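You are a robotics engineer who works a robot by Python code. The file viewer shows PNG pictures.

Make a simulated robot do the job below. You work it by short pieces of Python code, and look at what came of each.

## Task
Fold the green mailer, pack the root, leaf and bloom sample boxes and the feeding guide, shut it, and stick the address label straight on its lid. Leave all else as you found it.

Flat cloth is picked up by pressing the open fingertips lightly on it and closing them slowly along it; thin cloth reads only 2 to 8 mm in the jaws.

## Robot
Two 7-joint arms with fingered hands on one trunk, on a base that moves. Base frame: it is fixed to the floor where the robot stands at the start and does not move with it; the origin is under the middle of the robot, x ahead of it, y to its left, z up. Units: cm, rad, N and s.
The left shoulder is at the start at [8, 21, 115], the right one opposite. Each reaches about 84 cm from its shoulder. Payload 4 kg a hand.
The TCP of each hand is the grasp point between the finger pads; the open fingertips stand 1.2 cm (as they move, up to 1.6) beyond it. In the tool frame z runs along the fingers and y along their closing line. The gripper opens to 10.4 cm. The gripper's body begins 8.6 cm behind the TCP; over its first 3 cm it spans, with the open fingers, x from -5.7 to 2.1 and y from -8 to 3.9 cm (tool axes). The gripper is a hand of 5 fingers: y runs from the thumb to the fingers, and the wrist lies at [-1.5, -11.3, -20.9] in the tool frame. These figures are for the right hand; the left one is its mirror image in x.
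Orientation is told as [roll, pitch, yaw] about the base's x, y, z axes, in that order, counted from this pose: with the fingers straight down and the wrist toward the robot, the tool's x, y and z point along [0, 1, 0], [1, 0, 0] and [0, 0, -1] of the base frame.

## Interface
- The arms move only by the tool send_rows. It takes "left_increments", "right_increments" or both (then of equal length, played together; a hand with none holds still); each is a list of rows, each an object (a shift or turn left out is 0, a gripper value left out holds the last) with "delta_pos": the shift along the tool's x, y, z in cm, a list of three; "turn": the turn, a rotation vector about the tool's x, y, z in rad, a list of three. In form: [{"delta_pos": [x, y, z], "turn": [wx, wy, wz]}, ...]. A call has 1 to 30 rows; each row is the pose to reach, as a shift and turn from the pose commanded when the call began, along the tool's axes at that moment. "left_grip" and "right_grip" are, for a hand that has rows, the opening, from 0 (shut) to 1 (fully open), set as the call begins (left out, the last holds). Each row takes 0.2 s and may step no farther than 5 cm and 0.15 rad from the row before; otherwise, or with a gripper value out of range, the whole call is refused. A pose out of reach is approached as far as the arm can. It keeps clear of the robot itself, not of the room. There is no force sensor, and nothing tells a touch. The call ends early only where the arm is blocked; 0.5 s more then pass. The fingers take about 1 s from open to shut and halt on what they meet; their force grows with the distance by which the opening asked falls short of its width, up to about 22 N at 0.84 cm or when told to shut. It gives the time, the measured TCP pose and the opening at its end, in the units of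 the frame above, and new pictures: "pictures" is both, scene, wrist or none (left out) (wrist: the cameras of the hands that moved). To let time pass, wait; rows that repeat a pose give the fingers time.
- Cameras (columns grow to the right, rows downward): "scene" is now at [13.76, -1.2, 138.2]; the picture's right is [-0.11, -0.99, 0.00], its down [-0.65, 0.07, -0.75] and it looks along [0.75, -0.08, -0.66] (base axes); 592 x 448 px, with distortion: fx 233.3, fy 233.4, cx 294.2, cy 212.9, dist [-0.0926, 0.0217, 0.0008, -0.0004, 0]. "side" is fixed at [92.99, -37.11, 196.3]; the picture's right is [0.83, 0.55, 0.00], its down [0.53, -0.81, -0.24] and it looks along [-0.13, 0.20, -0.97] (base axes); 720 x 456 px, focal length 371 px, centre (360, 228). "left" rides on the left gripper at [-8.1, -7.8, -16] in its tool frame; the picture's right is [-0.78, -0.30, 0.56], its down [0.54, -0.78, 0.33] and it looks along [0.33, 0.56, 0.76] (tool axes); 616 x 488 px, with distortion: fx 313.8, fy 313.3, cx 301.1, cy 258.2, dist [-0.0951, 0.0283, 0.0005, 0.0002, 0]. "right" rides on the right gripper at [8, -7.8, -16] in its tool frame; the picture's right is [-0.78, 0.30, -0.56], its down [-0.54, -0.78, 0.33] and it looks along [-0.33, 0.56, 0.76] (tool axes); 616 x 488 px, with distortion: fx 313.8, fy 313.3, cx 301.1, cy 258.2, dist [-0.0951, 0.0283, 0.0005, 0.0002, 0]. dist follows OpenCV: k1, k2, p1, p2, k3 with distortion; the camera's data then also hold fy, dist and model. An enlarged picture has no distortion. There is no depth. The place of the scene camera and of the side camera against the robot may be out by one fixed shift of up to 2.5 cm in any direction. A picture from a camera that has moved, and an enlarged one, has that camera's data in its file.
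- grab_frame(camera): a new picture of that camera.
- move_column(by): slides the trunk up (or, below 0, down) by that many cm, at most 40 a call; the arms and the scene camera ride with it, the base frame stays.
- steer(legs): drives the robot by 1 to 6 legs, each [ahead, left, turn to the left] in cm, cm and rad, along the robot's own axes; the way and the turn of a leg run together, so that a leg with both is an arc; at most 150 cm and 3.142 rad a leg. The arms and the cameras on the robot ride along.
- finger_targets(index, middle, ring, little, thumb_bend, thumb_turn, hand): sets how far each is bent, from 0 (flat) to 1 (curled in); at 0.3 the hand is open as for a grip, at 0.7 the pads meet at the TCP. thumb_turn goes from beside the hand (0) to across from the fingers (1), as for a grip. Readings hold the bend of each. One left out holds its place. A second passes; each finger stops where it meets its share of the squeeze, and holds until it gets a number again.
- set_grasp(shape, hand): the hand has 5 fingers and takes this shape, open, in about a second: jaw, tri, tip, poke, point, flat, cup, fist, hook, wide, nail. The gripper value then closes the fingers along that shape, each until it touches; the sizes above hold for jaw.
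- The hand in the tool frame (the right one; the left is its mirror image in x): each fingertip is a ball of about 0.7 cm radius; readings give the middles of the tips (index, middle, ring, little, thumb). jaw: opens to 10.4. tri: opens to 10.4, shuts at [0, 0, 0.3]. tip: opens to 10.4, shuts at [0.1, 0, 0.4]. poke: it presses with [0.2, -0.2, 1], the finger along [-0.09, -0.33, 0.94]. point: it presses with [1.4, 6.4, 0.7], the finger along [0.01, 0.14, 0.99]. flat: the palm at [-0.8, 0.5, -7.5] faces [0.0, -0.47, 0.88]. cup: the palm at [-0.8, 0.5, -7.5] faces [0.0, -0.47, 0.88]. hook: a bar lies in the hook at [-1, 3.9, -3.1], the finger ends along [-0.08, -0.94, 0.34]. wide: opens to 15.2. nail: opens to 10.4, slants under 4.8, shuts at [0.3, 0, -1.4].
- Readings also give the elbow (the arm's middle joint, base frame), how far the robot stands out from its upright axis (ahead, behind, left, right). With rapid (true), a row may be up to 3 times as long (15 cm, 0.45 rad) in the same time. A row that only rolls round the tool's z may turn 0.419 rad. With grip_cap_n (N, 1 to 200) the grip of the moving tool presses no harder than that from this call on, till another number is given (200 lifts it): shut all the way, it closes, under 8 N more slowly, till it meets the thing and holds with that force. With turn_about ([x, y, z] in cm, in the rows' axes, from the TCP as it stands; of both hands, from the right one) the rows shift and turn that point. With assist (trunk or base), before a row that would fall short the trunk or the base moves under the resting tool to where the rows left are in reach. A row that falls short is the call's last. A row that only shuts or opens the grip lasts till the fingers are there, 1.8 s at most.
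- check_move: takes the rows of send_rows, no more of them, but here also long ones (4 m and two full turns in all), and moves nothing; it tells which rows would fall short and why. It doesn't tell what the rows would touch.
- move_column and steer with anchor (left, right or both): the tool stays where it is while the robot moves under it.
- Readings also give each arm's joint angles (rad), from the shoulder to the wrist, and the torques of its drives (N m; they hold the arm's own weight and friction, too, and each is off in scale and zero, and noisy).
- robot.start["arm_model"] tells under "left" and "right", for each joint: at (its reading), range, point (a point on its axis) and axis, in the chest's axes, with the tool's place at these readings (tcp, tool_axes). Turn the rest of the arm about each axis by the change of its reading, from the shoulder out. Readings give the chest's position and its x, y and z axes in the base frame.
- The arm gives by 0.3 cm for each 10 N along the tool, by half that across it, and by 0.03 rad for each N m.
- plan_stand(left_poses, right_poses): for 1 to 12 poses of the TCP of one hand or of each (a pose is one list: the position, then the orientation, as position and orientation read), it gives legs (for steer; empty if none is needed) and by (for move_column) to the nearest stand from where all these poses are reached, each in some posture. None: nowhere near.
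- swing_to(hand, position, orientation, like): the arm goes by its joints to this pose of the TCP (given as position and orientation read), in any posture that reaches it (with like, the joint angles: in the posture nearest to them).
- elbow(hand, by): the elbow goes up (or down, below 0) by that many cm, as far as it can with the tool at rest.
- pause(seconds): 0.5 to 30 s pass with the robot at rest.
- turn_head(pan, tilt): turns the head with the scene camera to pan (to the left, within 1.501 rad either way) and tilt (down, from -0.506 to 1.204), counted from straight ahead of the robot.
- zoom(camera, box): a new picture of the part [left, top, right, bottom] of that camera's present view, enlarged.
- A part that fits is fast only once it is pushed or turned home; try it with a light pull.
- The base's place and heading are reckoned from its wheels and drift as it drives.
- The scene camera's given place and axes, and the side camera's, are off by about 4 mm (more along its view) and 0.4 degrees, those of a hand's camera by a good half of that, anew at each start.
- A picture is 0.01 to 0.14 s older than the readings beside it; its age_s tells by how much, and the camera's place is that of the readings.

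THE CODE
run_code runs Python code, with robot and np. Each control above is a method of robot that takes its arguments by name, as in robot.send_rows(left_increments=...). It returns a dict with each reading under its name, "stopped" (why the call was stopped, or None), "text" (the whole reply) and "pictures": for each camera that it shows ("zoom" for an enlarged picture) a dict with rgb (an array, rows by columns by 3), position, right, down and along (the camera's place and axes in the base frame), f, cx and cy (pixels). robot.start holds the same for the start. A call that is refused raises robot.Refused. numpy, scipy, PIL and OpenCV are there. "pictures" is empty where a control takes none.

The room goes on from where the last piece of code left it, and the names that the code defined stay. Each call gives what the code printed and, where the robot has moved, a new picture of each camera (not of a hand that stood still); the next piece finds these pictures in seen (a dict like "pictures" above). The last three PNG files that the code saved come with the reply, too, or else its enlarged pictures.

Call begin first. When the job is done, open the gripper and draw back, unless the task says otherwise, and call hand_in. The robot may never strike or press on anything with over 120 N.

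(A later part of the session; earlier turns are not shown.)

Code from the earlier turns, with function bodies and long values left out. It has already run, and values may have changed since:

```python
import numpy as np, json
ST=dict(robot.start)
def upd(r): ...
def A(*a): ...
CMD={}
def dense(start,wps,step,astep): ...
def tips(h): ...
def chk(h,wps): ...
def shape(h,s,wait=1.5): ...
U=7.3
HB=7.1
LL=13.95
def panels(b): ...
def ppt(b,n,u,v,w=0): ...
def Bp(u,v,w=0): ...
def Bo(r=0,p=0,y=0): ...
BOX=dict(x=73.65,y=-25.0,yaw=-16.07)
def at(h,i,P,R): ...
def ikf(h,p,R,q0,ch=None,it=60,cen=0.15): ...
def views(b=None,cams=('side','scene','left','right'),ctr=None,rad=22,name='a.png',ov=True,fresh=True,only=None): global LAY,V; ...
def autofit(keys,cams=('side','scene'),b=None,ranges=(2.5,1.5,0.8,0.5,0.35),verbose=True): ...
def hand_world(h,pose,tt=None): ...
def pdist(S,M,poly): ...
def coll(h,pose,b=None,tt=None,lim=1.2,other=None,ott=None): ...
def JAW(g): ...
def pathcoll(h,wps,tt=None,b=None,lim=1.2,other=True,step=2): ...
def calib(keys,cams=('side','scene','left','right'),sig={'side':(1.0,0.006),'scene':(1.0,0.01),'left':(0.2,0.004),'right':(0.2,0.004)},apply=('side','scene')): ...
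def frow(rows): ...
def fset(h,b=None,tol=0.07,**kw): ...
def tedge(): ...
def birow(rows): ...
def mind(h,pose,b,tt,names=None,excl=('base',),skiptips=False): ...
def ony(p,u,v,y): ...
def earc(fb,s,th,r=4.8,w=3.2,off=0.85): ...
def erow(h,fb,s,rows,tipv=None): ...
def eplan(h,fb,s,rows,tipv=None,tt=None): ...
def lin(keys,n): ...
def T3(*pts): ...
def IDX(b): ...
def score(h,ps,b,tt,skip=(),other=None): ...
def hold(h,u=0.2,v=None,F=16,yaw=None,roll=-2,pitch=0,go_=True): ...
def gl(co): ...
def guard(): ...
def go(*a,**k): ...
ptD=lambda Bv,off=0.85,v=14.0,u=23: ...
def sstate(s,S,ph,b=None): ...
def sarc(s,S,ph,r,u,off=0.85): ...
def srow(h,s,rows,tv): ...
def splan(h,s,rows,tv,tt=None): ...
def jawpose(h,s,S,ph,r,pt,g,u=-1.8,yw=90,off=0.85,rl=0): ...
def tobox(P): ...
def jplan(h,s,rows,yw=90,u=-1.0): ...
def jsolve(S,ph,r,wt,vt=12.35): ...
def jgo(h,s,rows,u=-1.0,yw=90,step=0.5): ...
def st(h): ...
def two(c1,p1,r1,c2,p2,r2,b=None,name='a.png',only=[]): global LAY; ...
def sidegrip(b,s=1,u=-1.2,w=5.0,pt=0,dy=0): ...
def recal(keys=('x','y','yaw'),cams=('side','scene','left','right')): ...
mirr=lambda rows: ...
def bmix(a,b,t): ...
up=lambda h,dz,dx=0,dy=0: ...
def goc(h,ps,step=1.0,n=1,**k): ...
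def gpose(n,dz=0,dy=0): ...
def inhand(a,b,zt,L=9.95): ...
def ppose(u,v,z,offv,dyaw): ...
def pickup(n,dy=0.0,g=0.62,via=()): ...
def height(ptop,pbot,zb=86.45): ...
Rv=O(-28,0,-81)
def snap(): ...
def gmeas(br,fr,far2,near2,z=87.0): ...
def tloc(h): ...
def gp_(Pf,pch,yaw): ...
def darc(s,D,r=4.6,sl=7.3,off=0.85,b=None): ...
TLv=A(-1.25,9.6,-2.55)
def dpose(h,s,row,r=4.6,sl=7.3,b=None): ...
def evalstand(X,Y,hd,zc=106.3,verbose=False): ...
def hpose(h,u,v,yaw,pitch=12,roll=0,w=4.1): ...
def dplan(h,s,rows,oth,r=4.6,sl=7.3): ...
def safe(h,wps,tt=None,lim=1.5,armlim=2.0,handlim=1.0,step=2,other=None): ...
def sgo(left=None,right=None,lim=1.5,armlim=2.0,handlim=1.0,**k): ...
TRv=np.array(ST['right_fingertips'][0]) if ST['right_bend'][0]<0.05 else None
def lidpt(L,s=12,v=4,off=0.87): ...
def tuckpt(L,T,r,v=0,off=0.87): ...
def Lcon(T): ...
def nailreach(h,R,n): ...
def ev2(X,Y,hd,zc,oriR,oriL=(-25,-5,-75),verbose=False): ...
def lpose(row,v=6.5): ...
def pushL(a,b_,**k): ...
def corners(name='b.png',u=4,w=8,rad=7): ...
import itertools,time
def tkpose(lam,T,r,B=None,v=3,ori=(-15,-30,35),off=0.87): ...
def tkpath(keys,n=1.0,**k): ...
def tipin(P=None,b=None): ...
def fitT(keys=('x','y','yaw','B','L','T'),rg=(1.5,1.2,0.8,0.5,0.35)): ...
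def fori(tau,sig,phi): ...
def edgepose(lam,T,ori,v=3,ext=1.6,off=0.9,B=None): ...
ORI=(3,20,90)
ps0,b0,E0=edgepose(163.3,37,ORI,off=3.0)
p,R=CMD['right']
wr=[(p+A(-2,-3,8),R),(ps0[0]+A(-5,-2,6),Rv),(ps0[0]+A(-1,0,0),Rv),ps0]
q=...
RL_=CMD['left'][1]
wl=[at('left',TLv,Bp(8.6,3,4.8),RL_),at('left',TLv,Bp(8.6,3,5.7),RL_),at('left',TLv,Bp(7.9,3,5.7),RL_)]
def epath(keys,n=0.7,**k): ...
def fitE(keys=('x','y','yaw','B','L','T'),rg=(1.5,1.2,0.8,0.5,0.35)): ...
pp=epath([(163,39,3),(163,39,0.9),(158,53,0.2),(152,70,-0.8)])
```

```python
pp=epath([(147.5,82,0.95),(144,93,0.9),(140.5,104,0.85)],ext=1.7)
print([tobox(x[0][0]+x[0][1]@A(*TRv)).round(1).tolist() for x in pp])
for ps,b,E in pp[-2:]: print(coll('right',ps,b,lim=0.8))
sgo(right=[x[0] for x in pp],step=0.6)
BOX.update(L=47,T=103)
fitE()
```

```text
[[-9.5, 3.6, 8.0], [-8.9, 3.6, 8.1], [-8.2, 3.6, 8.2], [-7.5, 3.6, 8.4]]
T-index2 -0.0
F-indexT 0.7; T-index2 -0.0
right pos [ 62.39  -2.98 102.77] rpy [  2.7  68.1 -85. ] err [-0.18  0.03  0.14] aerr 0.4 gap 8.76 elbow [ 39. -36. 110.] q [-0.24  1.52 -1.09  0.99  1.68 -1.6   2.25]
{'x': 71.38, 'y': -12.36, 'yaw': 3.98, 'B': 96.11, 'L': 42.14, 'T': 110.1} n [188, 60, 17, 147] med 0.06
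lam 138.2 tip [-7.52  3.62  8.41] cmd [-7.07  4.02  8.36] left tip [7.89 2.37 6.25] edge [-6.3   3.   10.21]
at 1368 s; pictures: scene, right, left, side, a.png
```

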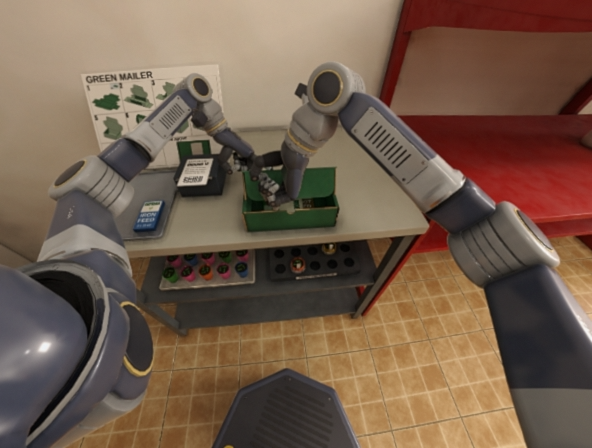

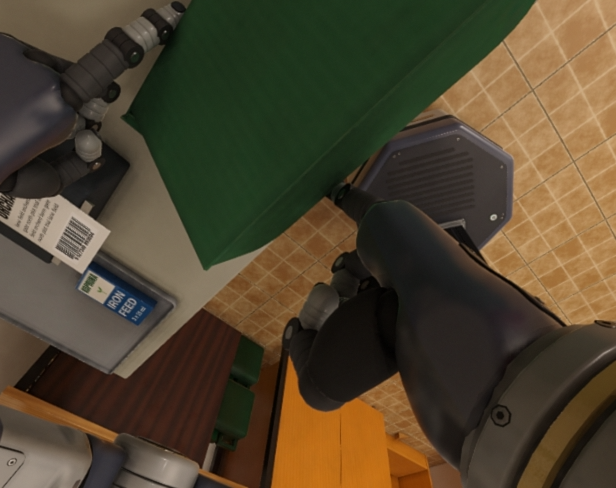

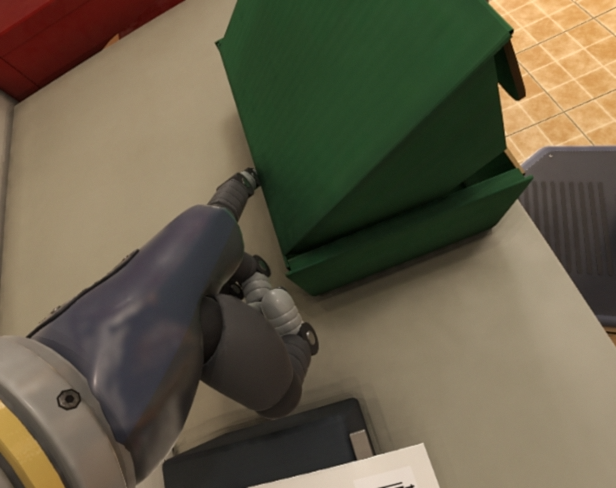

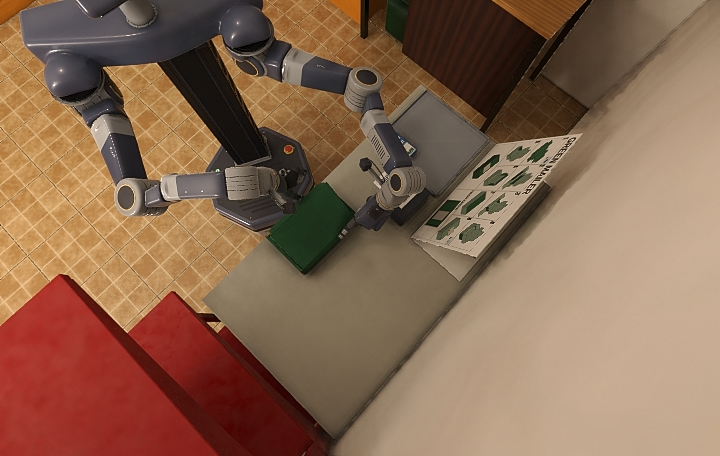

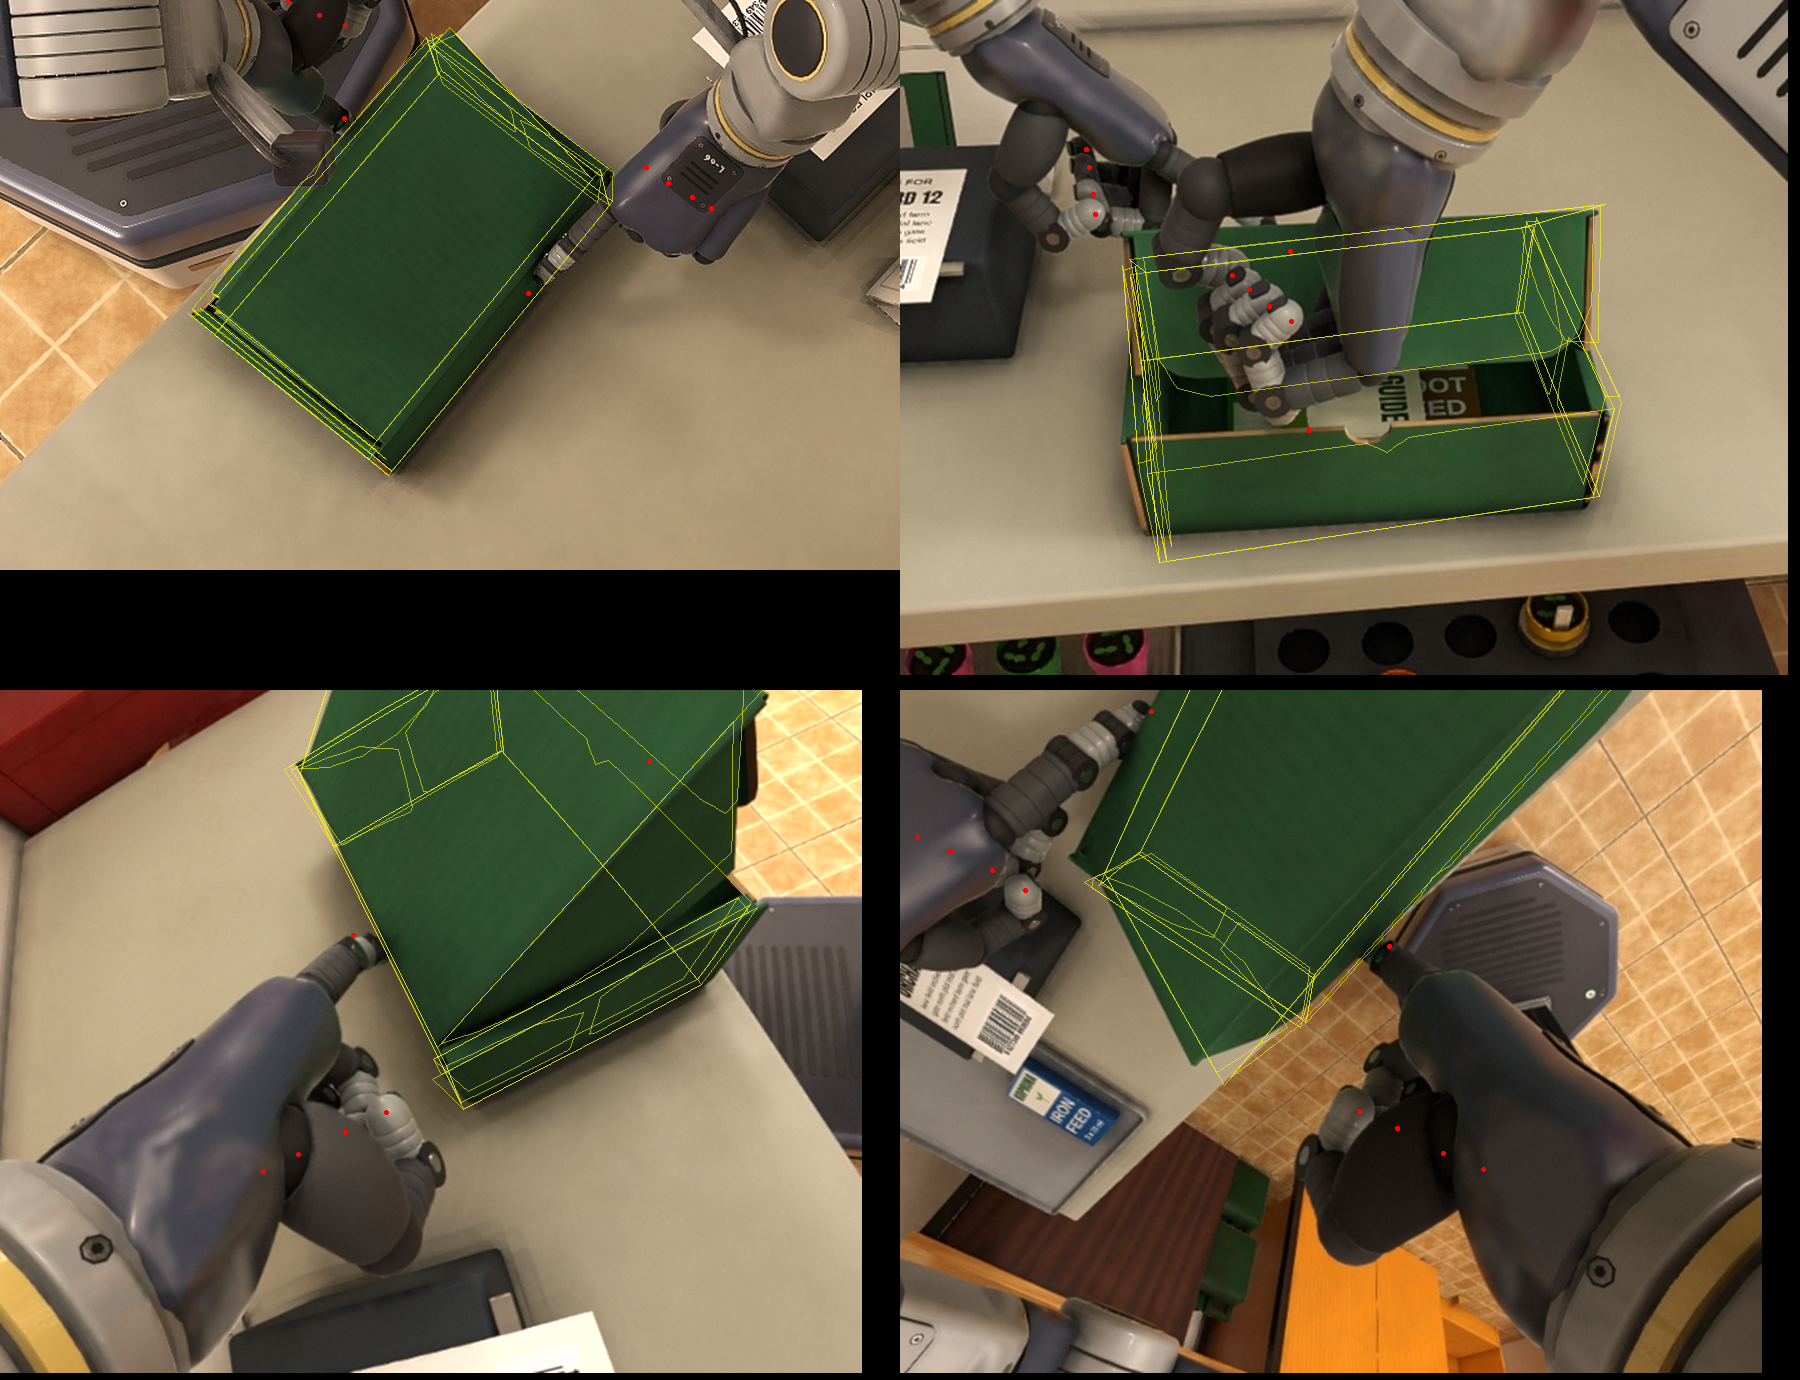

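```python
r=robot.pause(seconds=0.5); upd(r) 
print(r['text'][:1500])
BOX.update(B=93.5,L=47,T=103,yaw=0,x=72)
fitE(rg=(2.5,1.5,1.2,0.8,0.5,0.35))
```

```text
clock: 1369.8
left_position: [78.08, -12.52, 91.36]
left_orientation: [-0.267, 0.211, -1.723]
left_finger_gap: 9.02
left_shape: fingers
left_bend: [0.0, 0.93, 0.95, 0.96, 1.0, 1.0]
left_fingertips: [[-1.42, 10.18, -3.17], [0.93, -0.43, -4.68], [2.5, -0.69, -5.58], [3.7, -0.9, -6.18], [-0.67, -0.35, -4.16]]
left_joint angles: [0.871, 1.457, -1.25, 0.824, 1.766, -1.707, -0.934]
left_joint torques: [-1.14, 20.86, 2.75, 1.85, 1.71, -0.41, -0.04]
left_elbow: [62.48, 11.65, 108.01]
right_position: [61.05, -13.82, 102.63]
right_orientation: [0.058, 1.185, -1.65]
right_finger_gap: 9.13
right_shape: fingers
right_bend: [0.0, 0.93, 0.95, 0.96, 1.0, 1.0]
right_fingertips: [[0.39, 10.25, -3.43], [-0.8, -0.4, -4.69], [-2.47, -0.74, -5.46], [-3.77, -0.85, -6.21], [0.55, -0.26, -4.04]]
right_joint angles: [-0.234, 1.524, -1.087, 0.993, 1.676, -1.595, 2.248]
right_joint torques: [1.55, 15.9, 4.0, 0.92, 0.33, 0.67, -0.01]
right_elbow: [32.6, -42.42, 109.89]
trunk travel left (down, up): [-49.4, 34.6]
robot x, y, heading: [14.15, -6.8, -0.691]
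stands out: [62.2, 27.0, 52.0, 28.6]
chest position: [14.28, -6.63, 112.16]
chest axes: [[0.7706, -0.6374, -0.0034], [0.6374, 0.7706, -0.0018], [0.0038, -0.0007, 1.0]]
head pan, tilt: [0.38, 0.85]
{'x': 71.28, 'y': -12.53, 'yaw': 2.05, 'B': 88.52, 'L': 51.38, 'T': 97.26} n [101, 149, 25, 117] med 0.08
lam 139.9 tip [-7.8   2.83  8.13] cmd [-7.09  3.95  8.36] left tip [7.6  2.84 6.28] edge [-6.77  3.   10.54]
at 1373 s; pictures: scene, side, a.png
```

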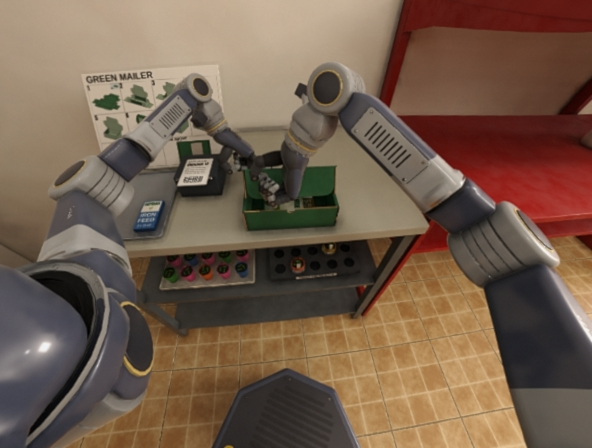

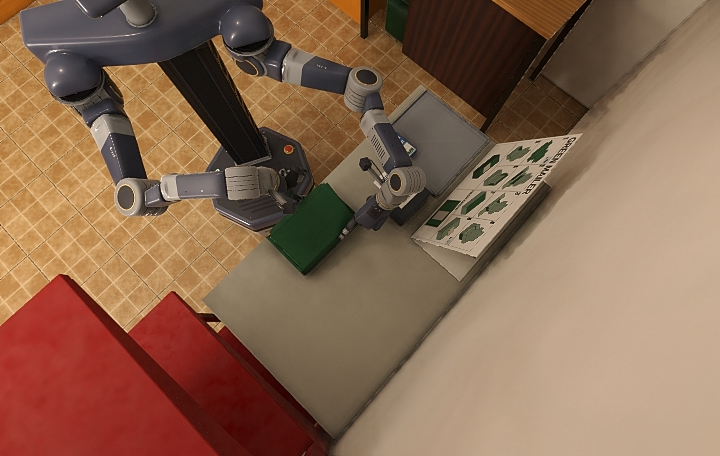

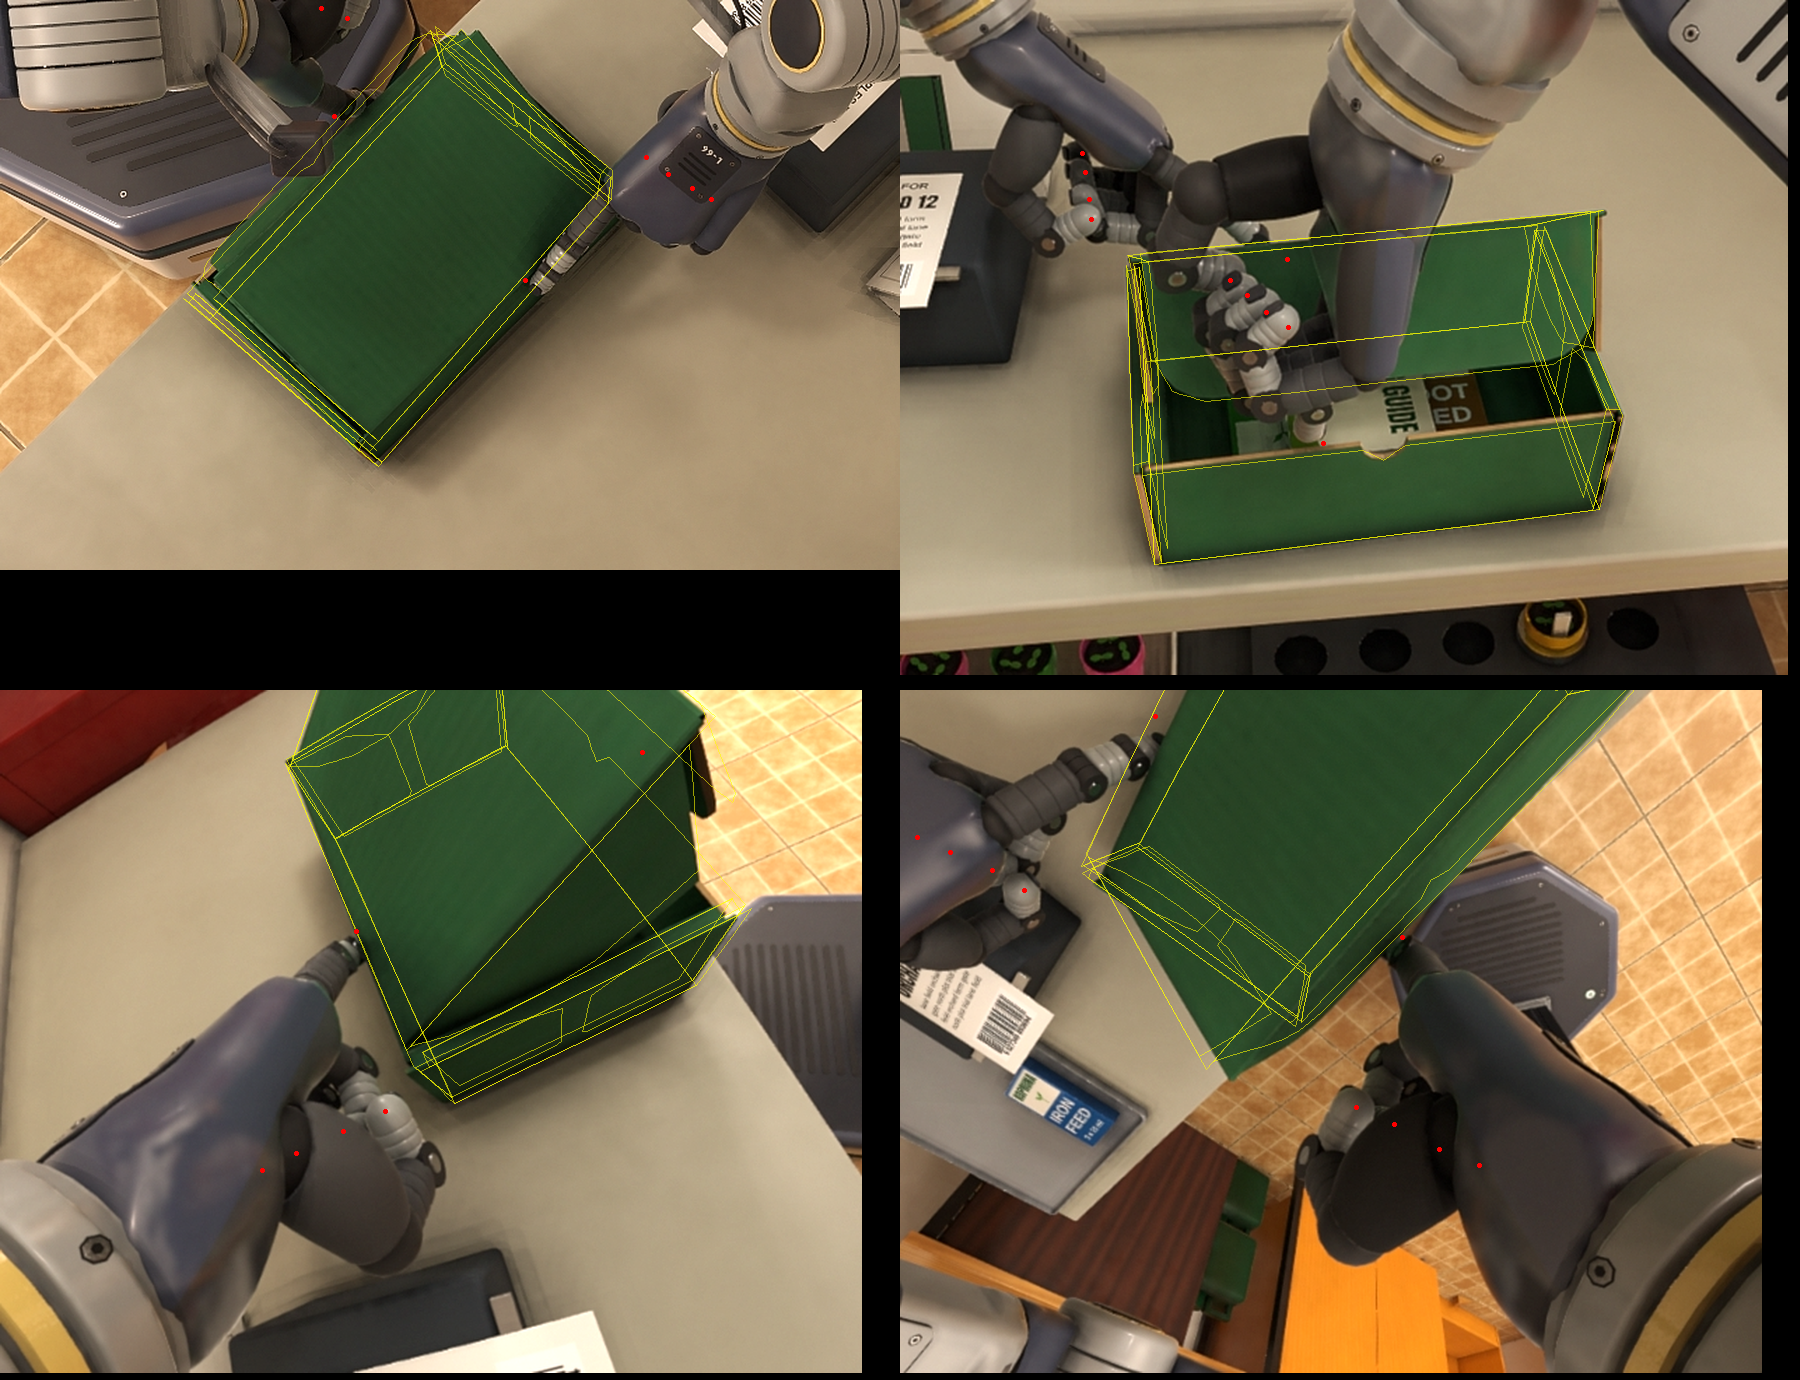

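```python
p,R=CMD['right']
sgo(right=[(p+A(-2.5,0,-0.2),R),(p+A(-7.5,0,0),R)],step=1.0)
p,R=CMD['left']; sgo(left=(p+A(1.0,0,0),R),lim=0.8,step=0.6)
BOX.update(B=93,L=55,T=70,yaw=1,x=71.3)
fitE(rg=(2.5,1.5,1.2,0.8,0.5,0.35))
```

```text
right pos [ 55.01  -2.99 102.86] rpy [  4.   67.9 -84. ] err [-0.06  0.02  0.23] aerr 0.2 gap 8.57 elbow [ 38. -40. 108.] q [-0.09  1.48 -1.09  1.38  1.71 -1.58  2.48]
left margins {'holder': 2.0}
left pos [79.92  1.32 91.51] rpy [-15.4  12.  -89.2] err [-0.05  0.03  0.24] aerr 0.4 gap 8.57 elbow [ 60.  22. 108.] q [ 0.83  1.48 -1.24  0.75  1.77 -1.73 -0.98]
{'x': 70.84, 'y': -12.58, 'yaw': 1.68, 'B': 92.62, 'L': 55.75, 'T': 79.62} n [200, 125, 66, 195] med 0.05
lam 148.4 tip [-13.99   4.18   8.54] cmd [-14.18   4.16   8.36] left tip [8.84 3.66 5.85] edge [-9.32  3.    9.5 ]
at 1376 s; pictures: scene, right, left, side, a.png
```

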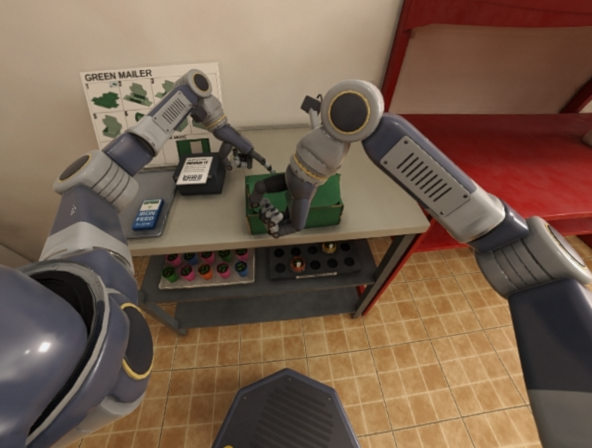

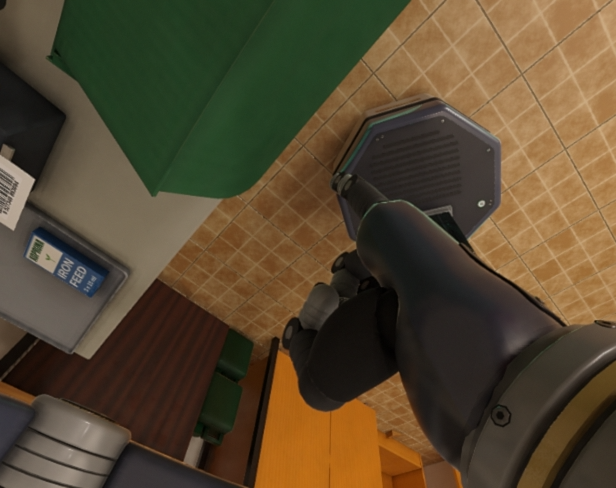

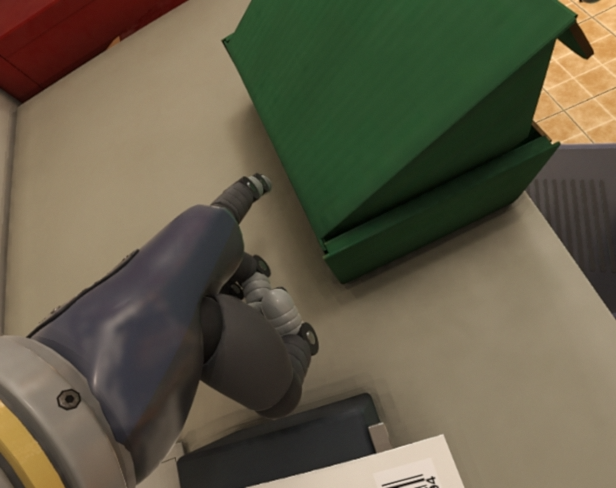

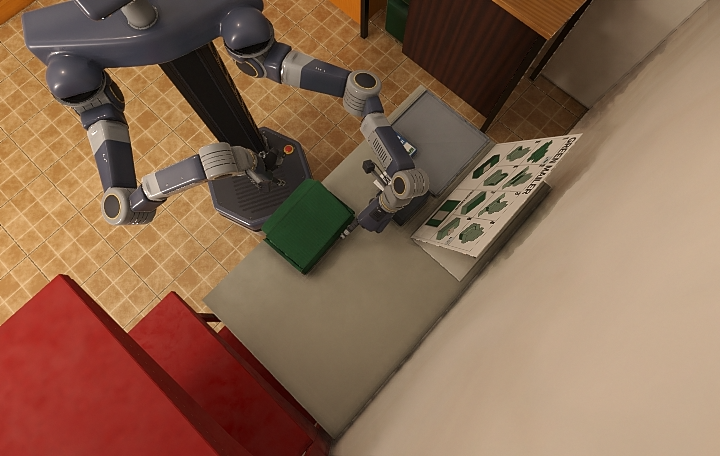

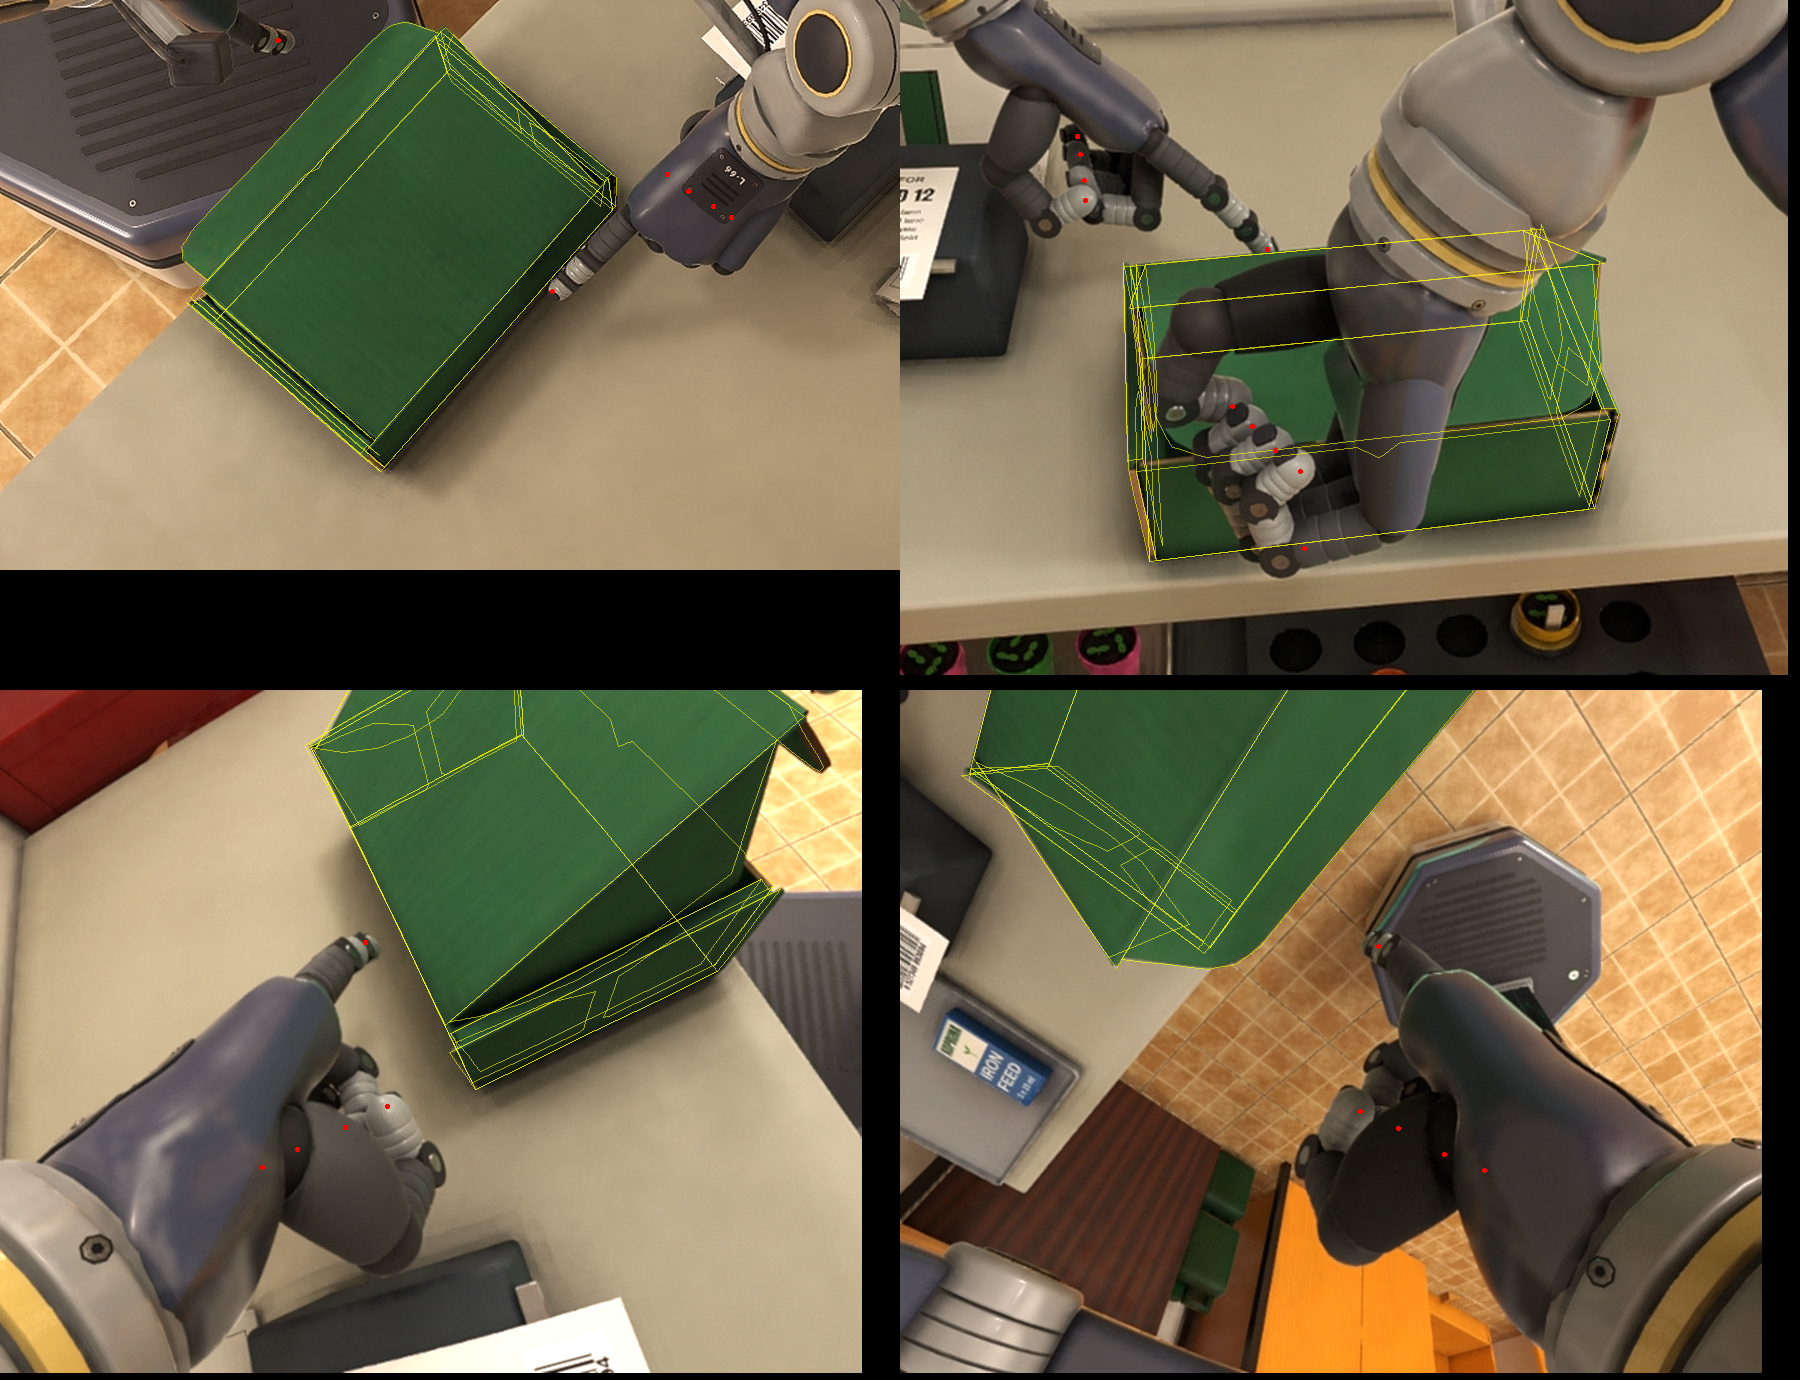

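```python
wl=[at('left',TLv,Bp(7.9,3.5,5.6),RL_)]
sgo(left=wl,lim=1.0,step=0.6)
b1=dict(BOX,x=BOX['x']+0.8); Rv=fori(6,20,90)[0]
W=lambda u,w,v=3.5: at('right',TRv,ppt(b1,'base',u,v,w),Rv)
w0=[W(-13,12.0),W(-10.6,11.8)]
pathcoll('right',w0); sgo(right=w0)
w1=[W(-9.5,11.5),W(-8.4,11.2),W(-6.5,10.4),W(-6.7,9.2),W(-7.0,8.15),W(-7.0,8.15),W(-8.2,8.3),W(-10.5,8.8)]
for ps,(lam,T) in zip(w1[2:5],[(147,109),(152,107),(157,105)]): print(coll('right',ps,dict(b1,L=lam-b1['B'],T=T),lim=0.9))
sgo(right=w1,step=0.7)
BOX.update(L=64,T=101,x=71.4)
fitE(rg=(2.5,1.5,1.2,0.8,0.5,0.35))
```

```text
left margins {'holder': 1.9}
left pos [78.88  1.04 91.24] rpy [-15.1  12.  -89.1] err [-0.11 -0.09  0.07] aerr 0.2 gap 8.59 elbow [ 60.  22. 108.] q [ 0.87  1.46 -1.24  0.82  1.76 -1.72 -0.93]
  3 [ 59.07  -3.56 105.98] T-indexT 0.9
right pos [ 59.04  -3.76 106.08] rpy [ 11.5  67.4 -76.8] err [-0.04 -0.2   0.1 ] aerr 0.4 gap 8.57 elbow [ 39. -39. 110.] q [-0.14  1.54 -1.06  1.22  1.69 -1.6   2.37]
T-indexT -0.4; T-index2 -0.1
L-index1 0.6; T-indexT -0.6; T-index2 -0.3
F-indexT 0.5; L-index1 0.4; T-indexT -0.5; T-index2 -0.4
right pos [ 59.16  -3.52 103.01] rpy [ 11.3  67.8 -77.3] err [-0.02  0.04  0.03] aerr 0.2 gap 8.75 elbow [ 38. -39. 109.] q [-0.13  1.48 -1.09  1.24  1.65 -1.55  2.35]
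{'x': 71.12, 'y': -12.77, 'yaw': 1.25, 'B': 93.22, 'L': 69.07, 'T': 79.58} n [168, 154, 81, 145] med 0.03
lam 162.3 tip [-9.88  3.45  8.67] cmd [-10.    3.6   8.8] left tip [7.78 3.87 5.5 ] edge [-9.5   3.    5.51]
at 1382 s; pictures: scene, right, left, side, a.png
```

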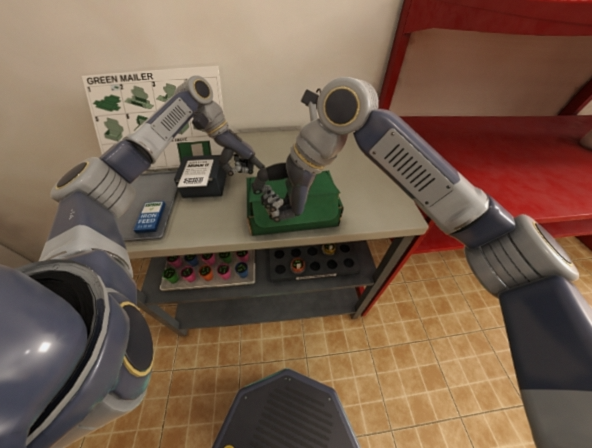

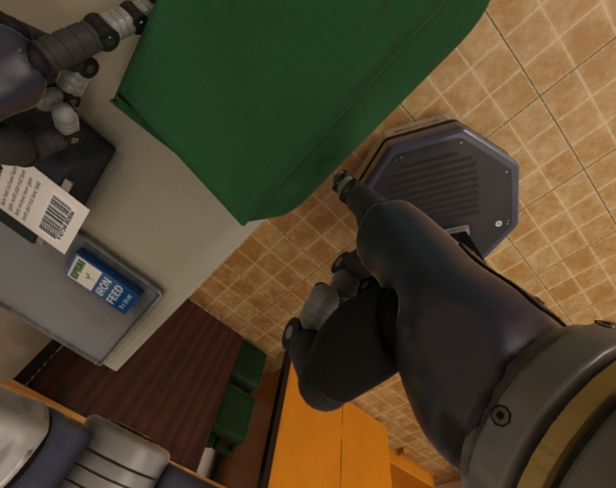

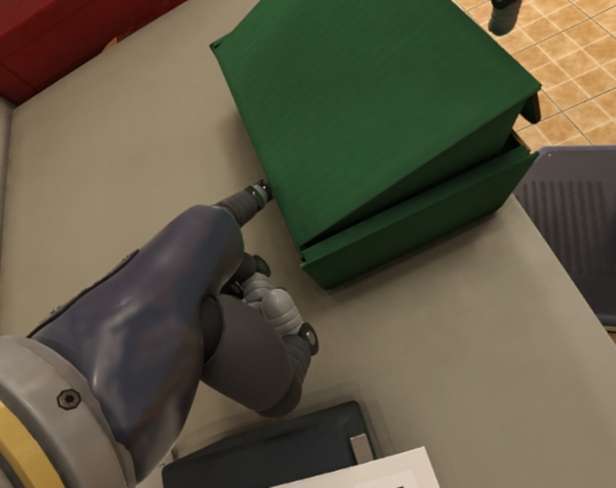

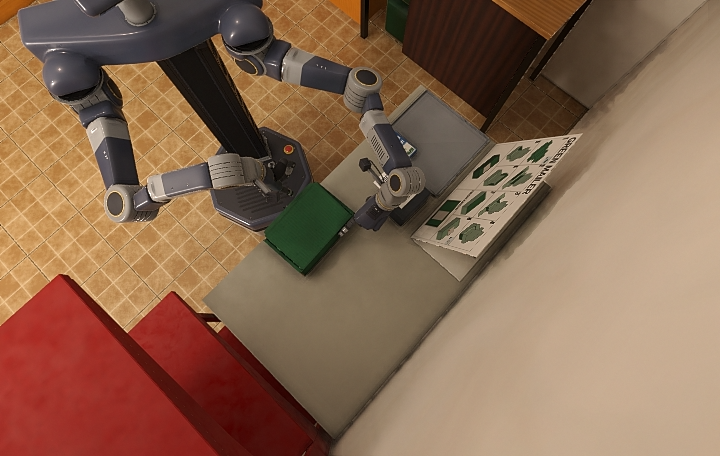

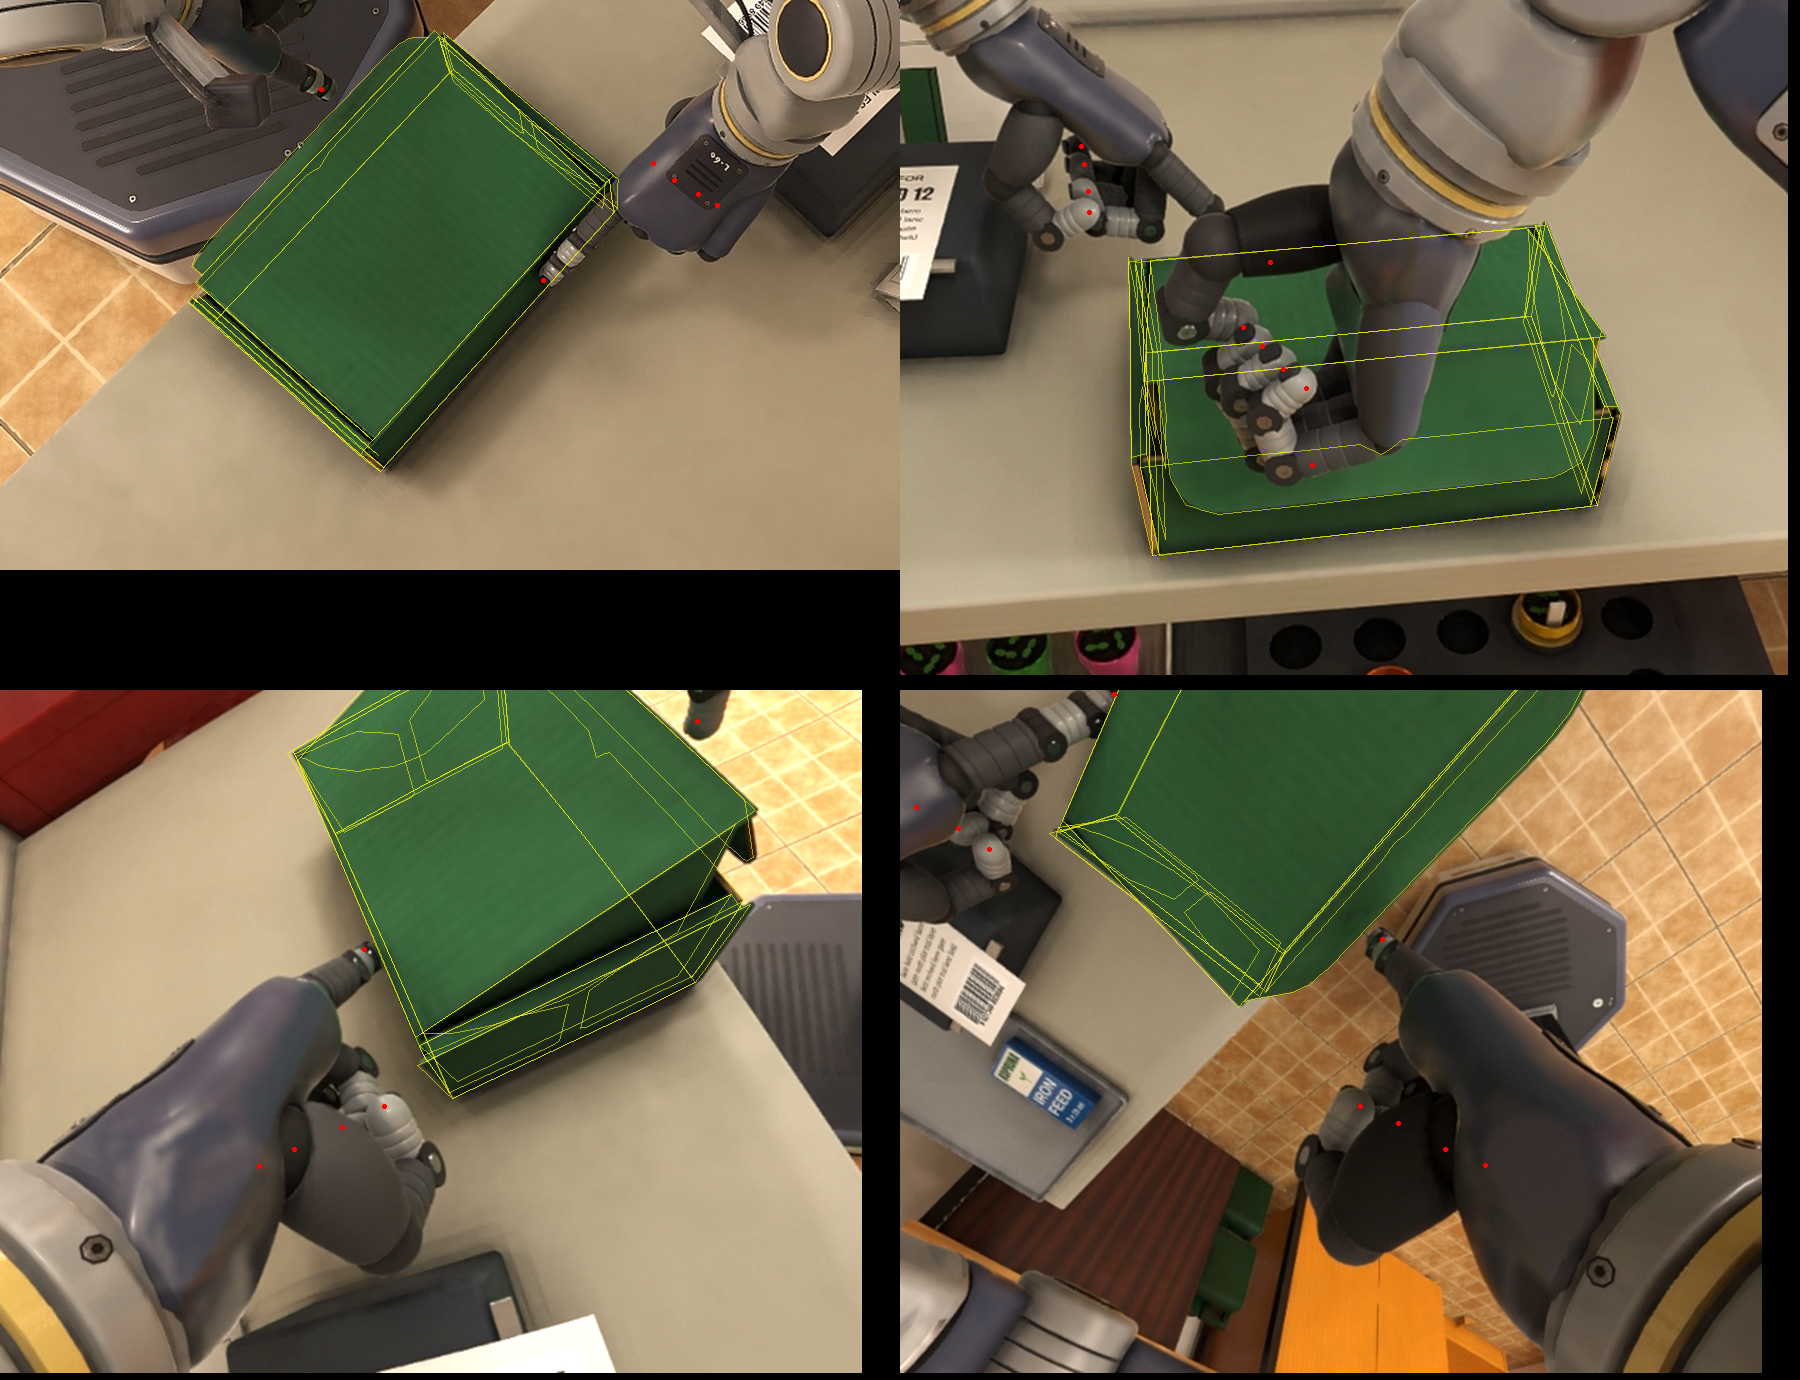

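```python
print(JAW(1.0))
TH1=JAW(1.0)[4]
sts=[(162,80,4.8),(152,95,4.8),(146,108,4.8),(157,104,4.6)]
qr=np.array([0.5,0.5,-1.3,1.9,0.3,-0.9,0.]); res=[]
for rl,pt,yw in itertools.product((-15,0,15),(-40,-30,-20,-10),(0,20,40)):
    worst=(9,'');mm=9;q=qr;hh=99
    for lam,T,r in sts:
        b=dict(BOX,L=lam-BOX['B'],T=T); P=ppt(b,'T',U+HB+LL+r,3.5,-0.87); ps=at('right',TH1,P,Bo(rl,pt,yw))
        S,Lb=hand_world('right',ps,JAW(1.0)); msk=~np.isin(Lb,['thumbT'])
        for n,(M,poly) in panels(b).items():
            if n not in('T','L','F'): continue
            d=np.where(msk,pdist(S,M,poly)+np.where((Lb=='thumb2')&(n!='L'),0.8,0),9); i=d.argmin()
            if d[i]<worst[0]: worst=(d[i],n+'-'+Lb[i])
        S2,L2=hand_world('left',CMD['left']); hh=min(hh,(np.linalg.norm(S[:,None,:3]-S2[None,:,:3],axis=2)-S[:,3:4]-S2[None,:,3]).min())
        q,e,m,el=ikf('right',ps[0],ps[1],q,it=50); mm=min(mm,m if e<0.3 else -1)
    print((rl,pt,yw),round(worst[0],1),worst[1],'m %.2f hand %.1f'%(mm,hh),el.round(0))
```

```text
[[ 0.6   5.9   0.37]
 [-1.1   5.9   0.4 ]
 [-2.75  6.    0.  ]
 [-4.25  5.7  -1.9 ]
 [ 0.   -5.9   0.27]]
(-15, -40, 0) 1.2 T-thumb2 m 0.71 hand 8.0 [ 29. -22.  88.]
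(-15, -40, 20) 1.3 T-thumb2 m 0.83 hand 7.4 [ 29. -29.  88.]
(-15, -40, 40) 1.4 T-thumb2 m 0.83 hand 8.1 [ 30. -35.  90.]
(-15, -30, 0) 1.1 T-thumb2 m 0.58 hand 6.2 [ 30. -19.  90.]
(-15, -30, 20) 1.2 T-thumb2 m 0.79 hand 5.9 [ 33. -30.  92.]
(-15, -30, 40) 1.3 T-thumb2 m 0.90 hand 6.4 [ 33. -35.  94.]
(-15, -20, 0) 0.6 T-thumb1 m 0.46 hand 4.6 [ 32. -18.  92.]
(-15, -20, 20) 1.1 T-thumb2 m 0.67 hand 4.5 [ 37. -32.  97.]
(-15, -20, 40) 0.9 L-indexT m 0.89 hand 5.1 [ 36. -35.  97.]
(-15, -10, 0) -0.2 L-thumb1 m 0.39 hand 3.3 [ 40. -29. 102.]
(-15, -10, 20) -0.4 L-indexT m 0.61 hand 3.5 [ 39. -33. 102.]
(-15, -10, 40) -0.3 L-middleT m 0.79 hand 3.9 [ 38. -34. 101.]
(0, -40, 0) 1.3 T-thumb2 m 0.84 hand 8.1 [ 29. -27.  88.]
(0, -40, 20) 1.3 T-thumb2 m 0.83 hand 7.5 [ 29. -34.  90.]
(0, -40, 40) 1.3 T-thumb2 m 0.94 hand 7.4 [ 30. -37.  92.]
(0, -30, 0) 1.1 T-thumb2 m 0.70 hand 6.3 [ 32. -27.  90.]
(0, -30, 20) 1.2 T-thumb2 m 0.91 hand 5.9 [ 33. -35.  93.]
(0, -30, 40) 1.2 T-thumb2 m 1.01 hand 5.8 [ 33. -37.  95.]
(0, -20, 0) 0.8 L-thumb2 m 0.60 hand 4.7 [ 36. -32.  96.]
(0, -20, 20) 0.9 L-thumb2 m 0.84 hand 4.4 [ 36. -36.  98.]
(0, -20, 40) 1.0 L-thumb2 m 0.96 hand 4.6 [ 36. -37.  99.]
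(0, -10, 0) 0.0 L-thumb2 m 0.55 hand 3.4 [ 39. -34. 103.]
(0, -10, 20) -0.2 L-indexT m 0.74 hand 3.1 [ 38. -35. 102.]
(0, -10, 40) -0.6 L-middleT m 0.84 hand 3.7 [ 38. -36. 102.]
(15, -40, 0) 1.3 T-thumb2 m 0.80 hand 8.2 [ 28. -32.  88.]
(15, -40, 20) 1.2 T-thumb2 m 0.90 hand 7.3 [ 29. -37.  91.]
(15, -40, 40) 1.1 T-thumb2 m 1.12 hand 6.8 [ 31. -37.  93.]
(15, -30, 0) 1.1 T-thumb2 m 0.88 hand 6.4 [ 32. -34.  91.]
(15, -30, 20) 1.1 T-thumb2 m 0.98 hand 5.6 [ 32. -37.  94.]
(15, -30, 40) 0.9 L-thumb1 m 1.07 hand 5.4 [ 34. -38.  96.]
(15, -20, 0) 0.8 L-thumb2 m 0.80 hand 4.8 [ 35. -36.  96.]
(15, -20, 20) 0.5 L-thumb2 m 0.97 hand 3.9 [ 35. -37.  97.]
(15, -20, 40) 0.3 L-thumb2 m 0.95 hand 4.2 [ 36. -37.  99.]
(15, -10, 0) -0.2 L-middleT m 0.72 hand 3.5 [ 37. -37. 101.]
(15, -10, 20) -0.3 L-middleT m 0.86 hand 2.7 [ 37. -37. 101.]
(15, -10, 40) -0.8 L-middleT m 0.83 hand 3.3 [ 38. -36. 102.]
at 1382 s; pictures: none, as the robot has not moved
```

```python
RTh=Bo(0,-30,20); p,R=CMD['right']
wr=[(p+A(-8,0,3),R),(A(52,-14,105),RTh)]
pathcoll('right',wr,lim=1.5); print(safe('right',wr)); t=chk('right',wr); print(t[:300])
assert t.startswith('every row')
sgo(right=wr)
shape('right','jaw',wait=0.5); go(right=CMD['right'],rg=1.0); print(ST['right_fingertips'])
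```

```text
{}
every row is in reach
right fingertips at the last pose, as now bent (base frame): [[55.5, -20.3, 112.3], [46.2, -24.2, 109.0], [45.9, -25.9, 109.5], [45.7, -27.1, 110.1], [46.3, -22.6, 108.5]]
right pos [ 51.92 -13.99 104.99] rpy [ -0.3 -30.   21.5] err [-0.08  0.01 -0.01] aerr 0.3 gap 8.69 elbow [ 27. -52. 114.] q [ 0.44  1.63 -1.37  2.24  0.72 -1.05  1.16]
right pos [ 51.91 -13.98 105.01] rpy [ -0.1 -30.   21.3] err [-0.09  0.02  0.01] aerr 0.1 gap 10.12 elbow [ 27. -52. 114.] q [ 0.44  1.63 -1.37  2.24  0.72 -1.05  1.16]
[[0.68, 5.58, 0.42], [-1.1, 5.91, 0.5], [-2.82, 5.9, 0.13], [-4.31, 5.69, -1.91], [0.02, -6.01, 0.23]]
at 1389 s; pictures: scene, right, side
```

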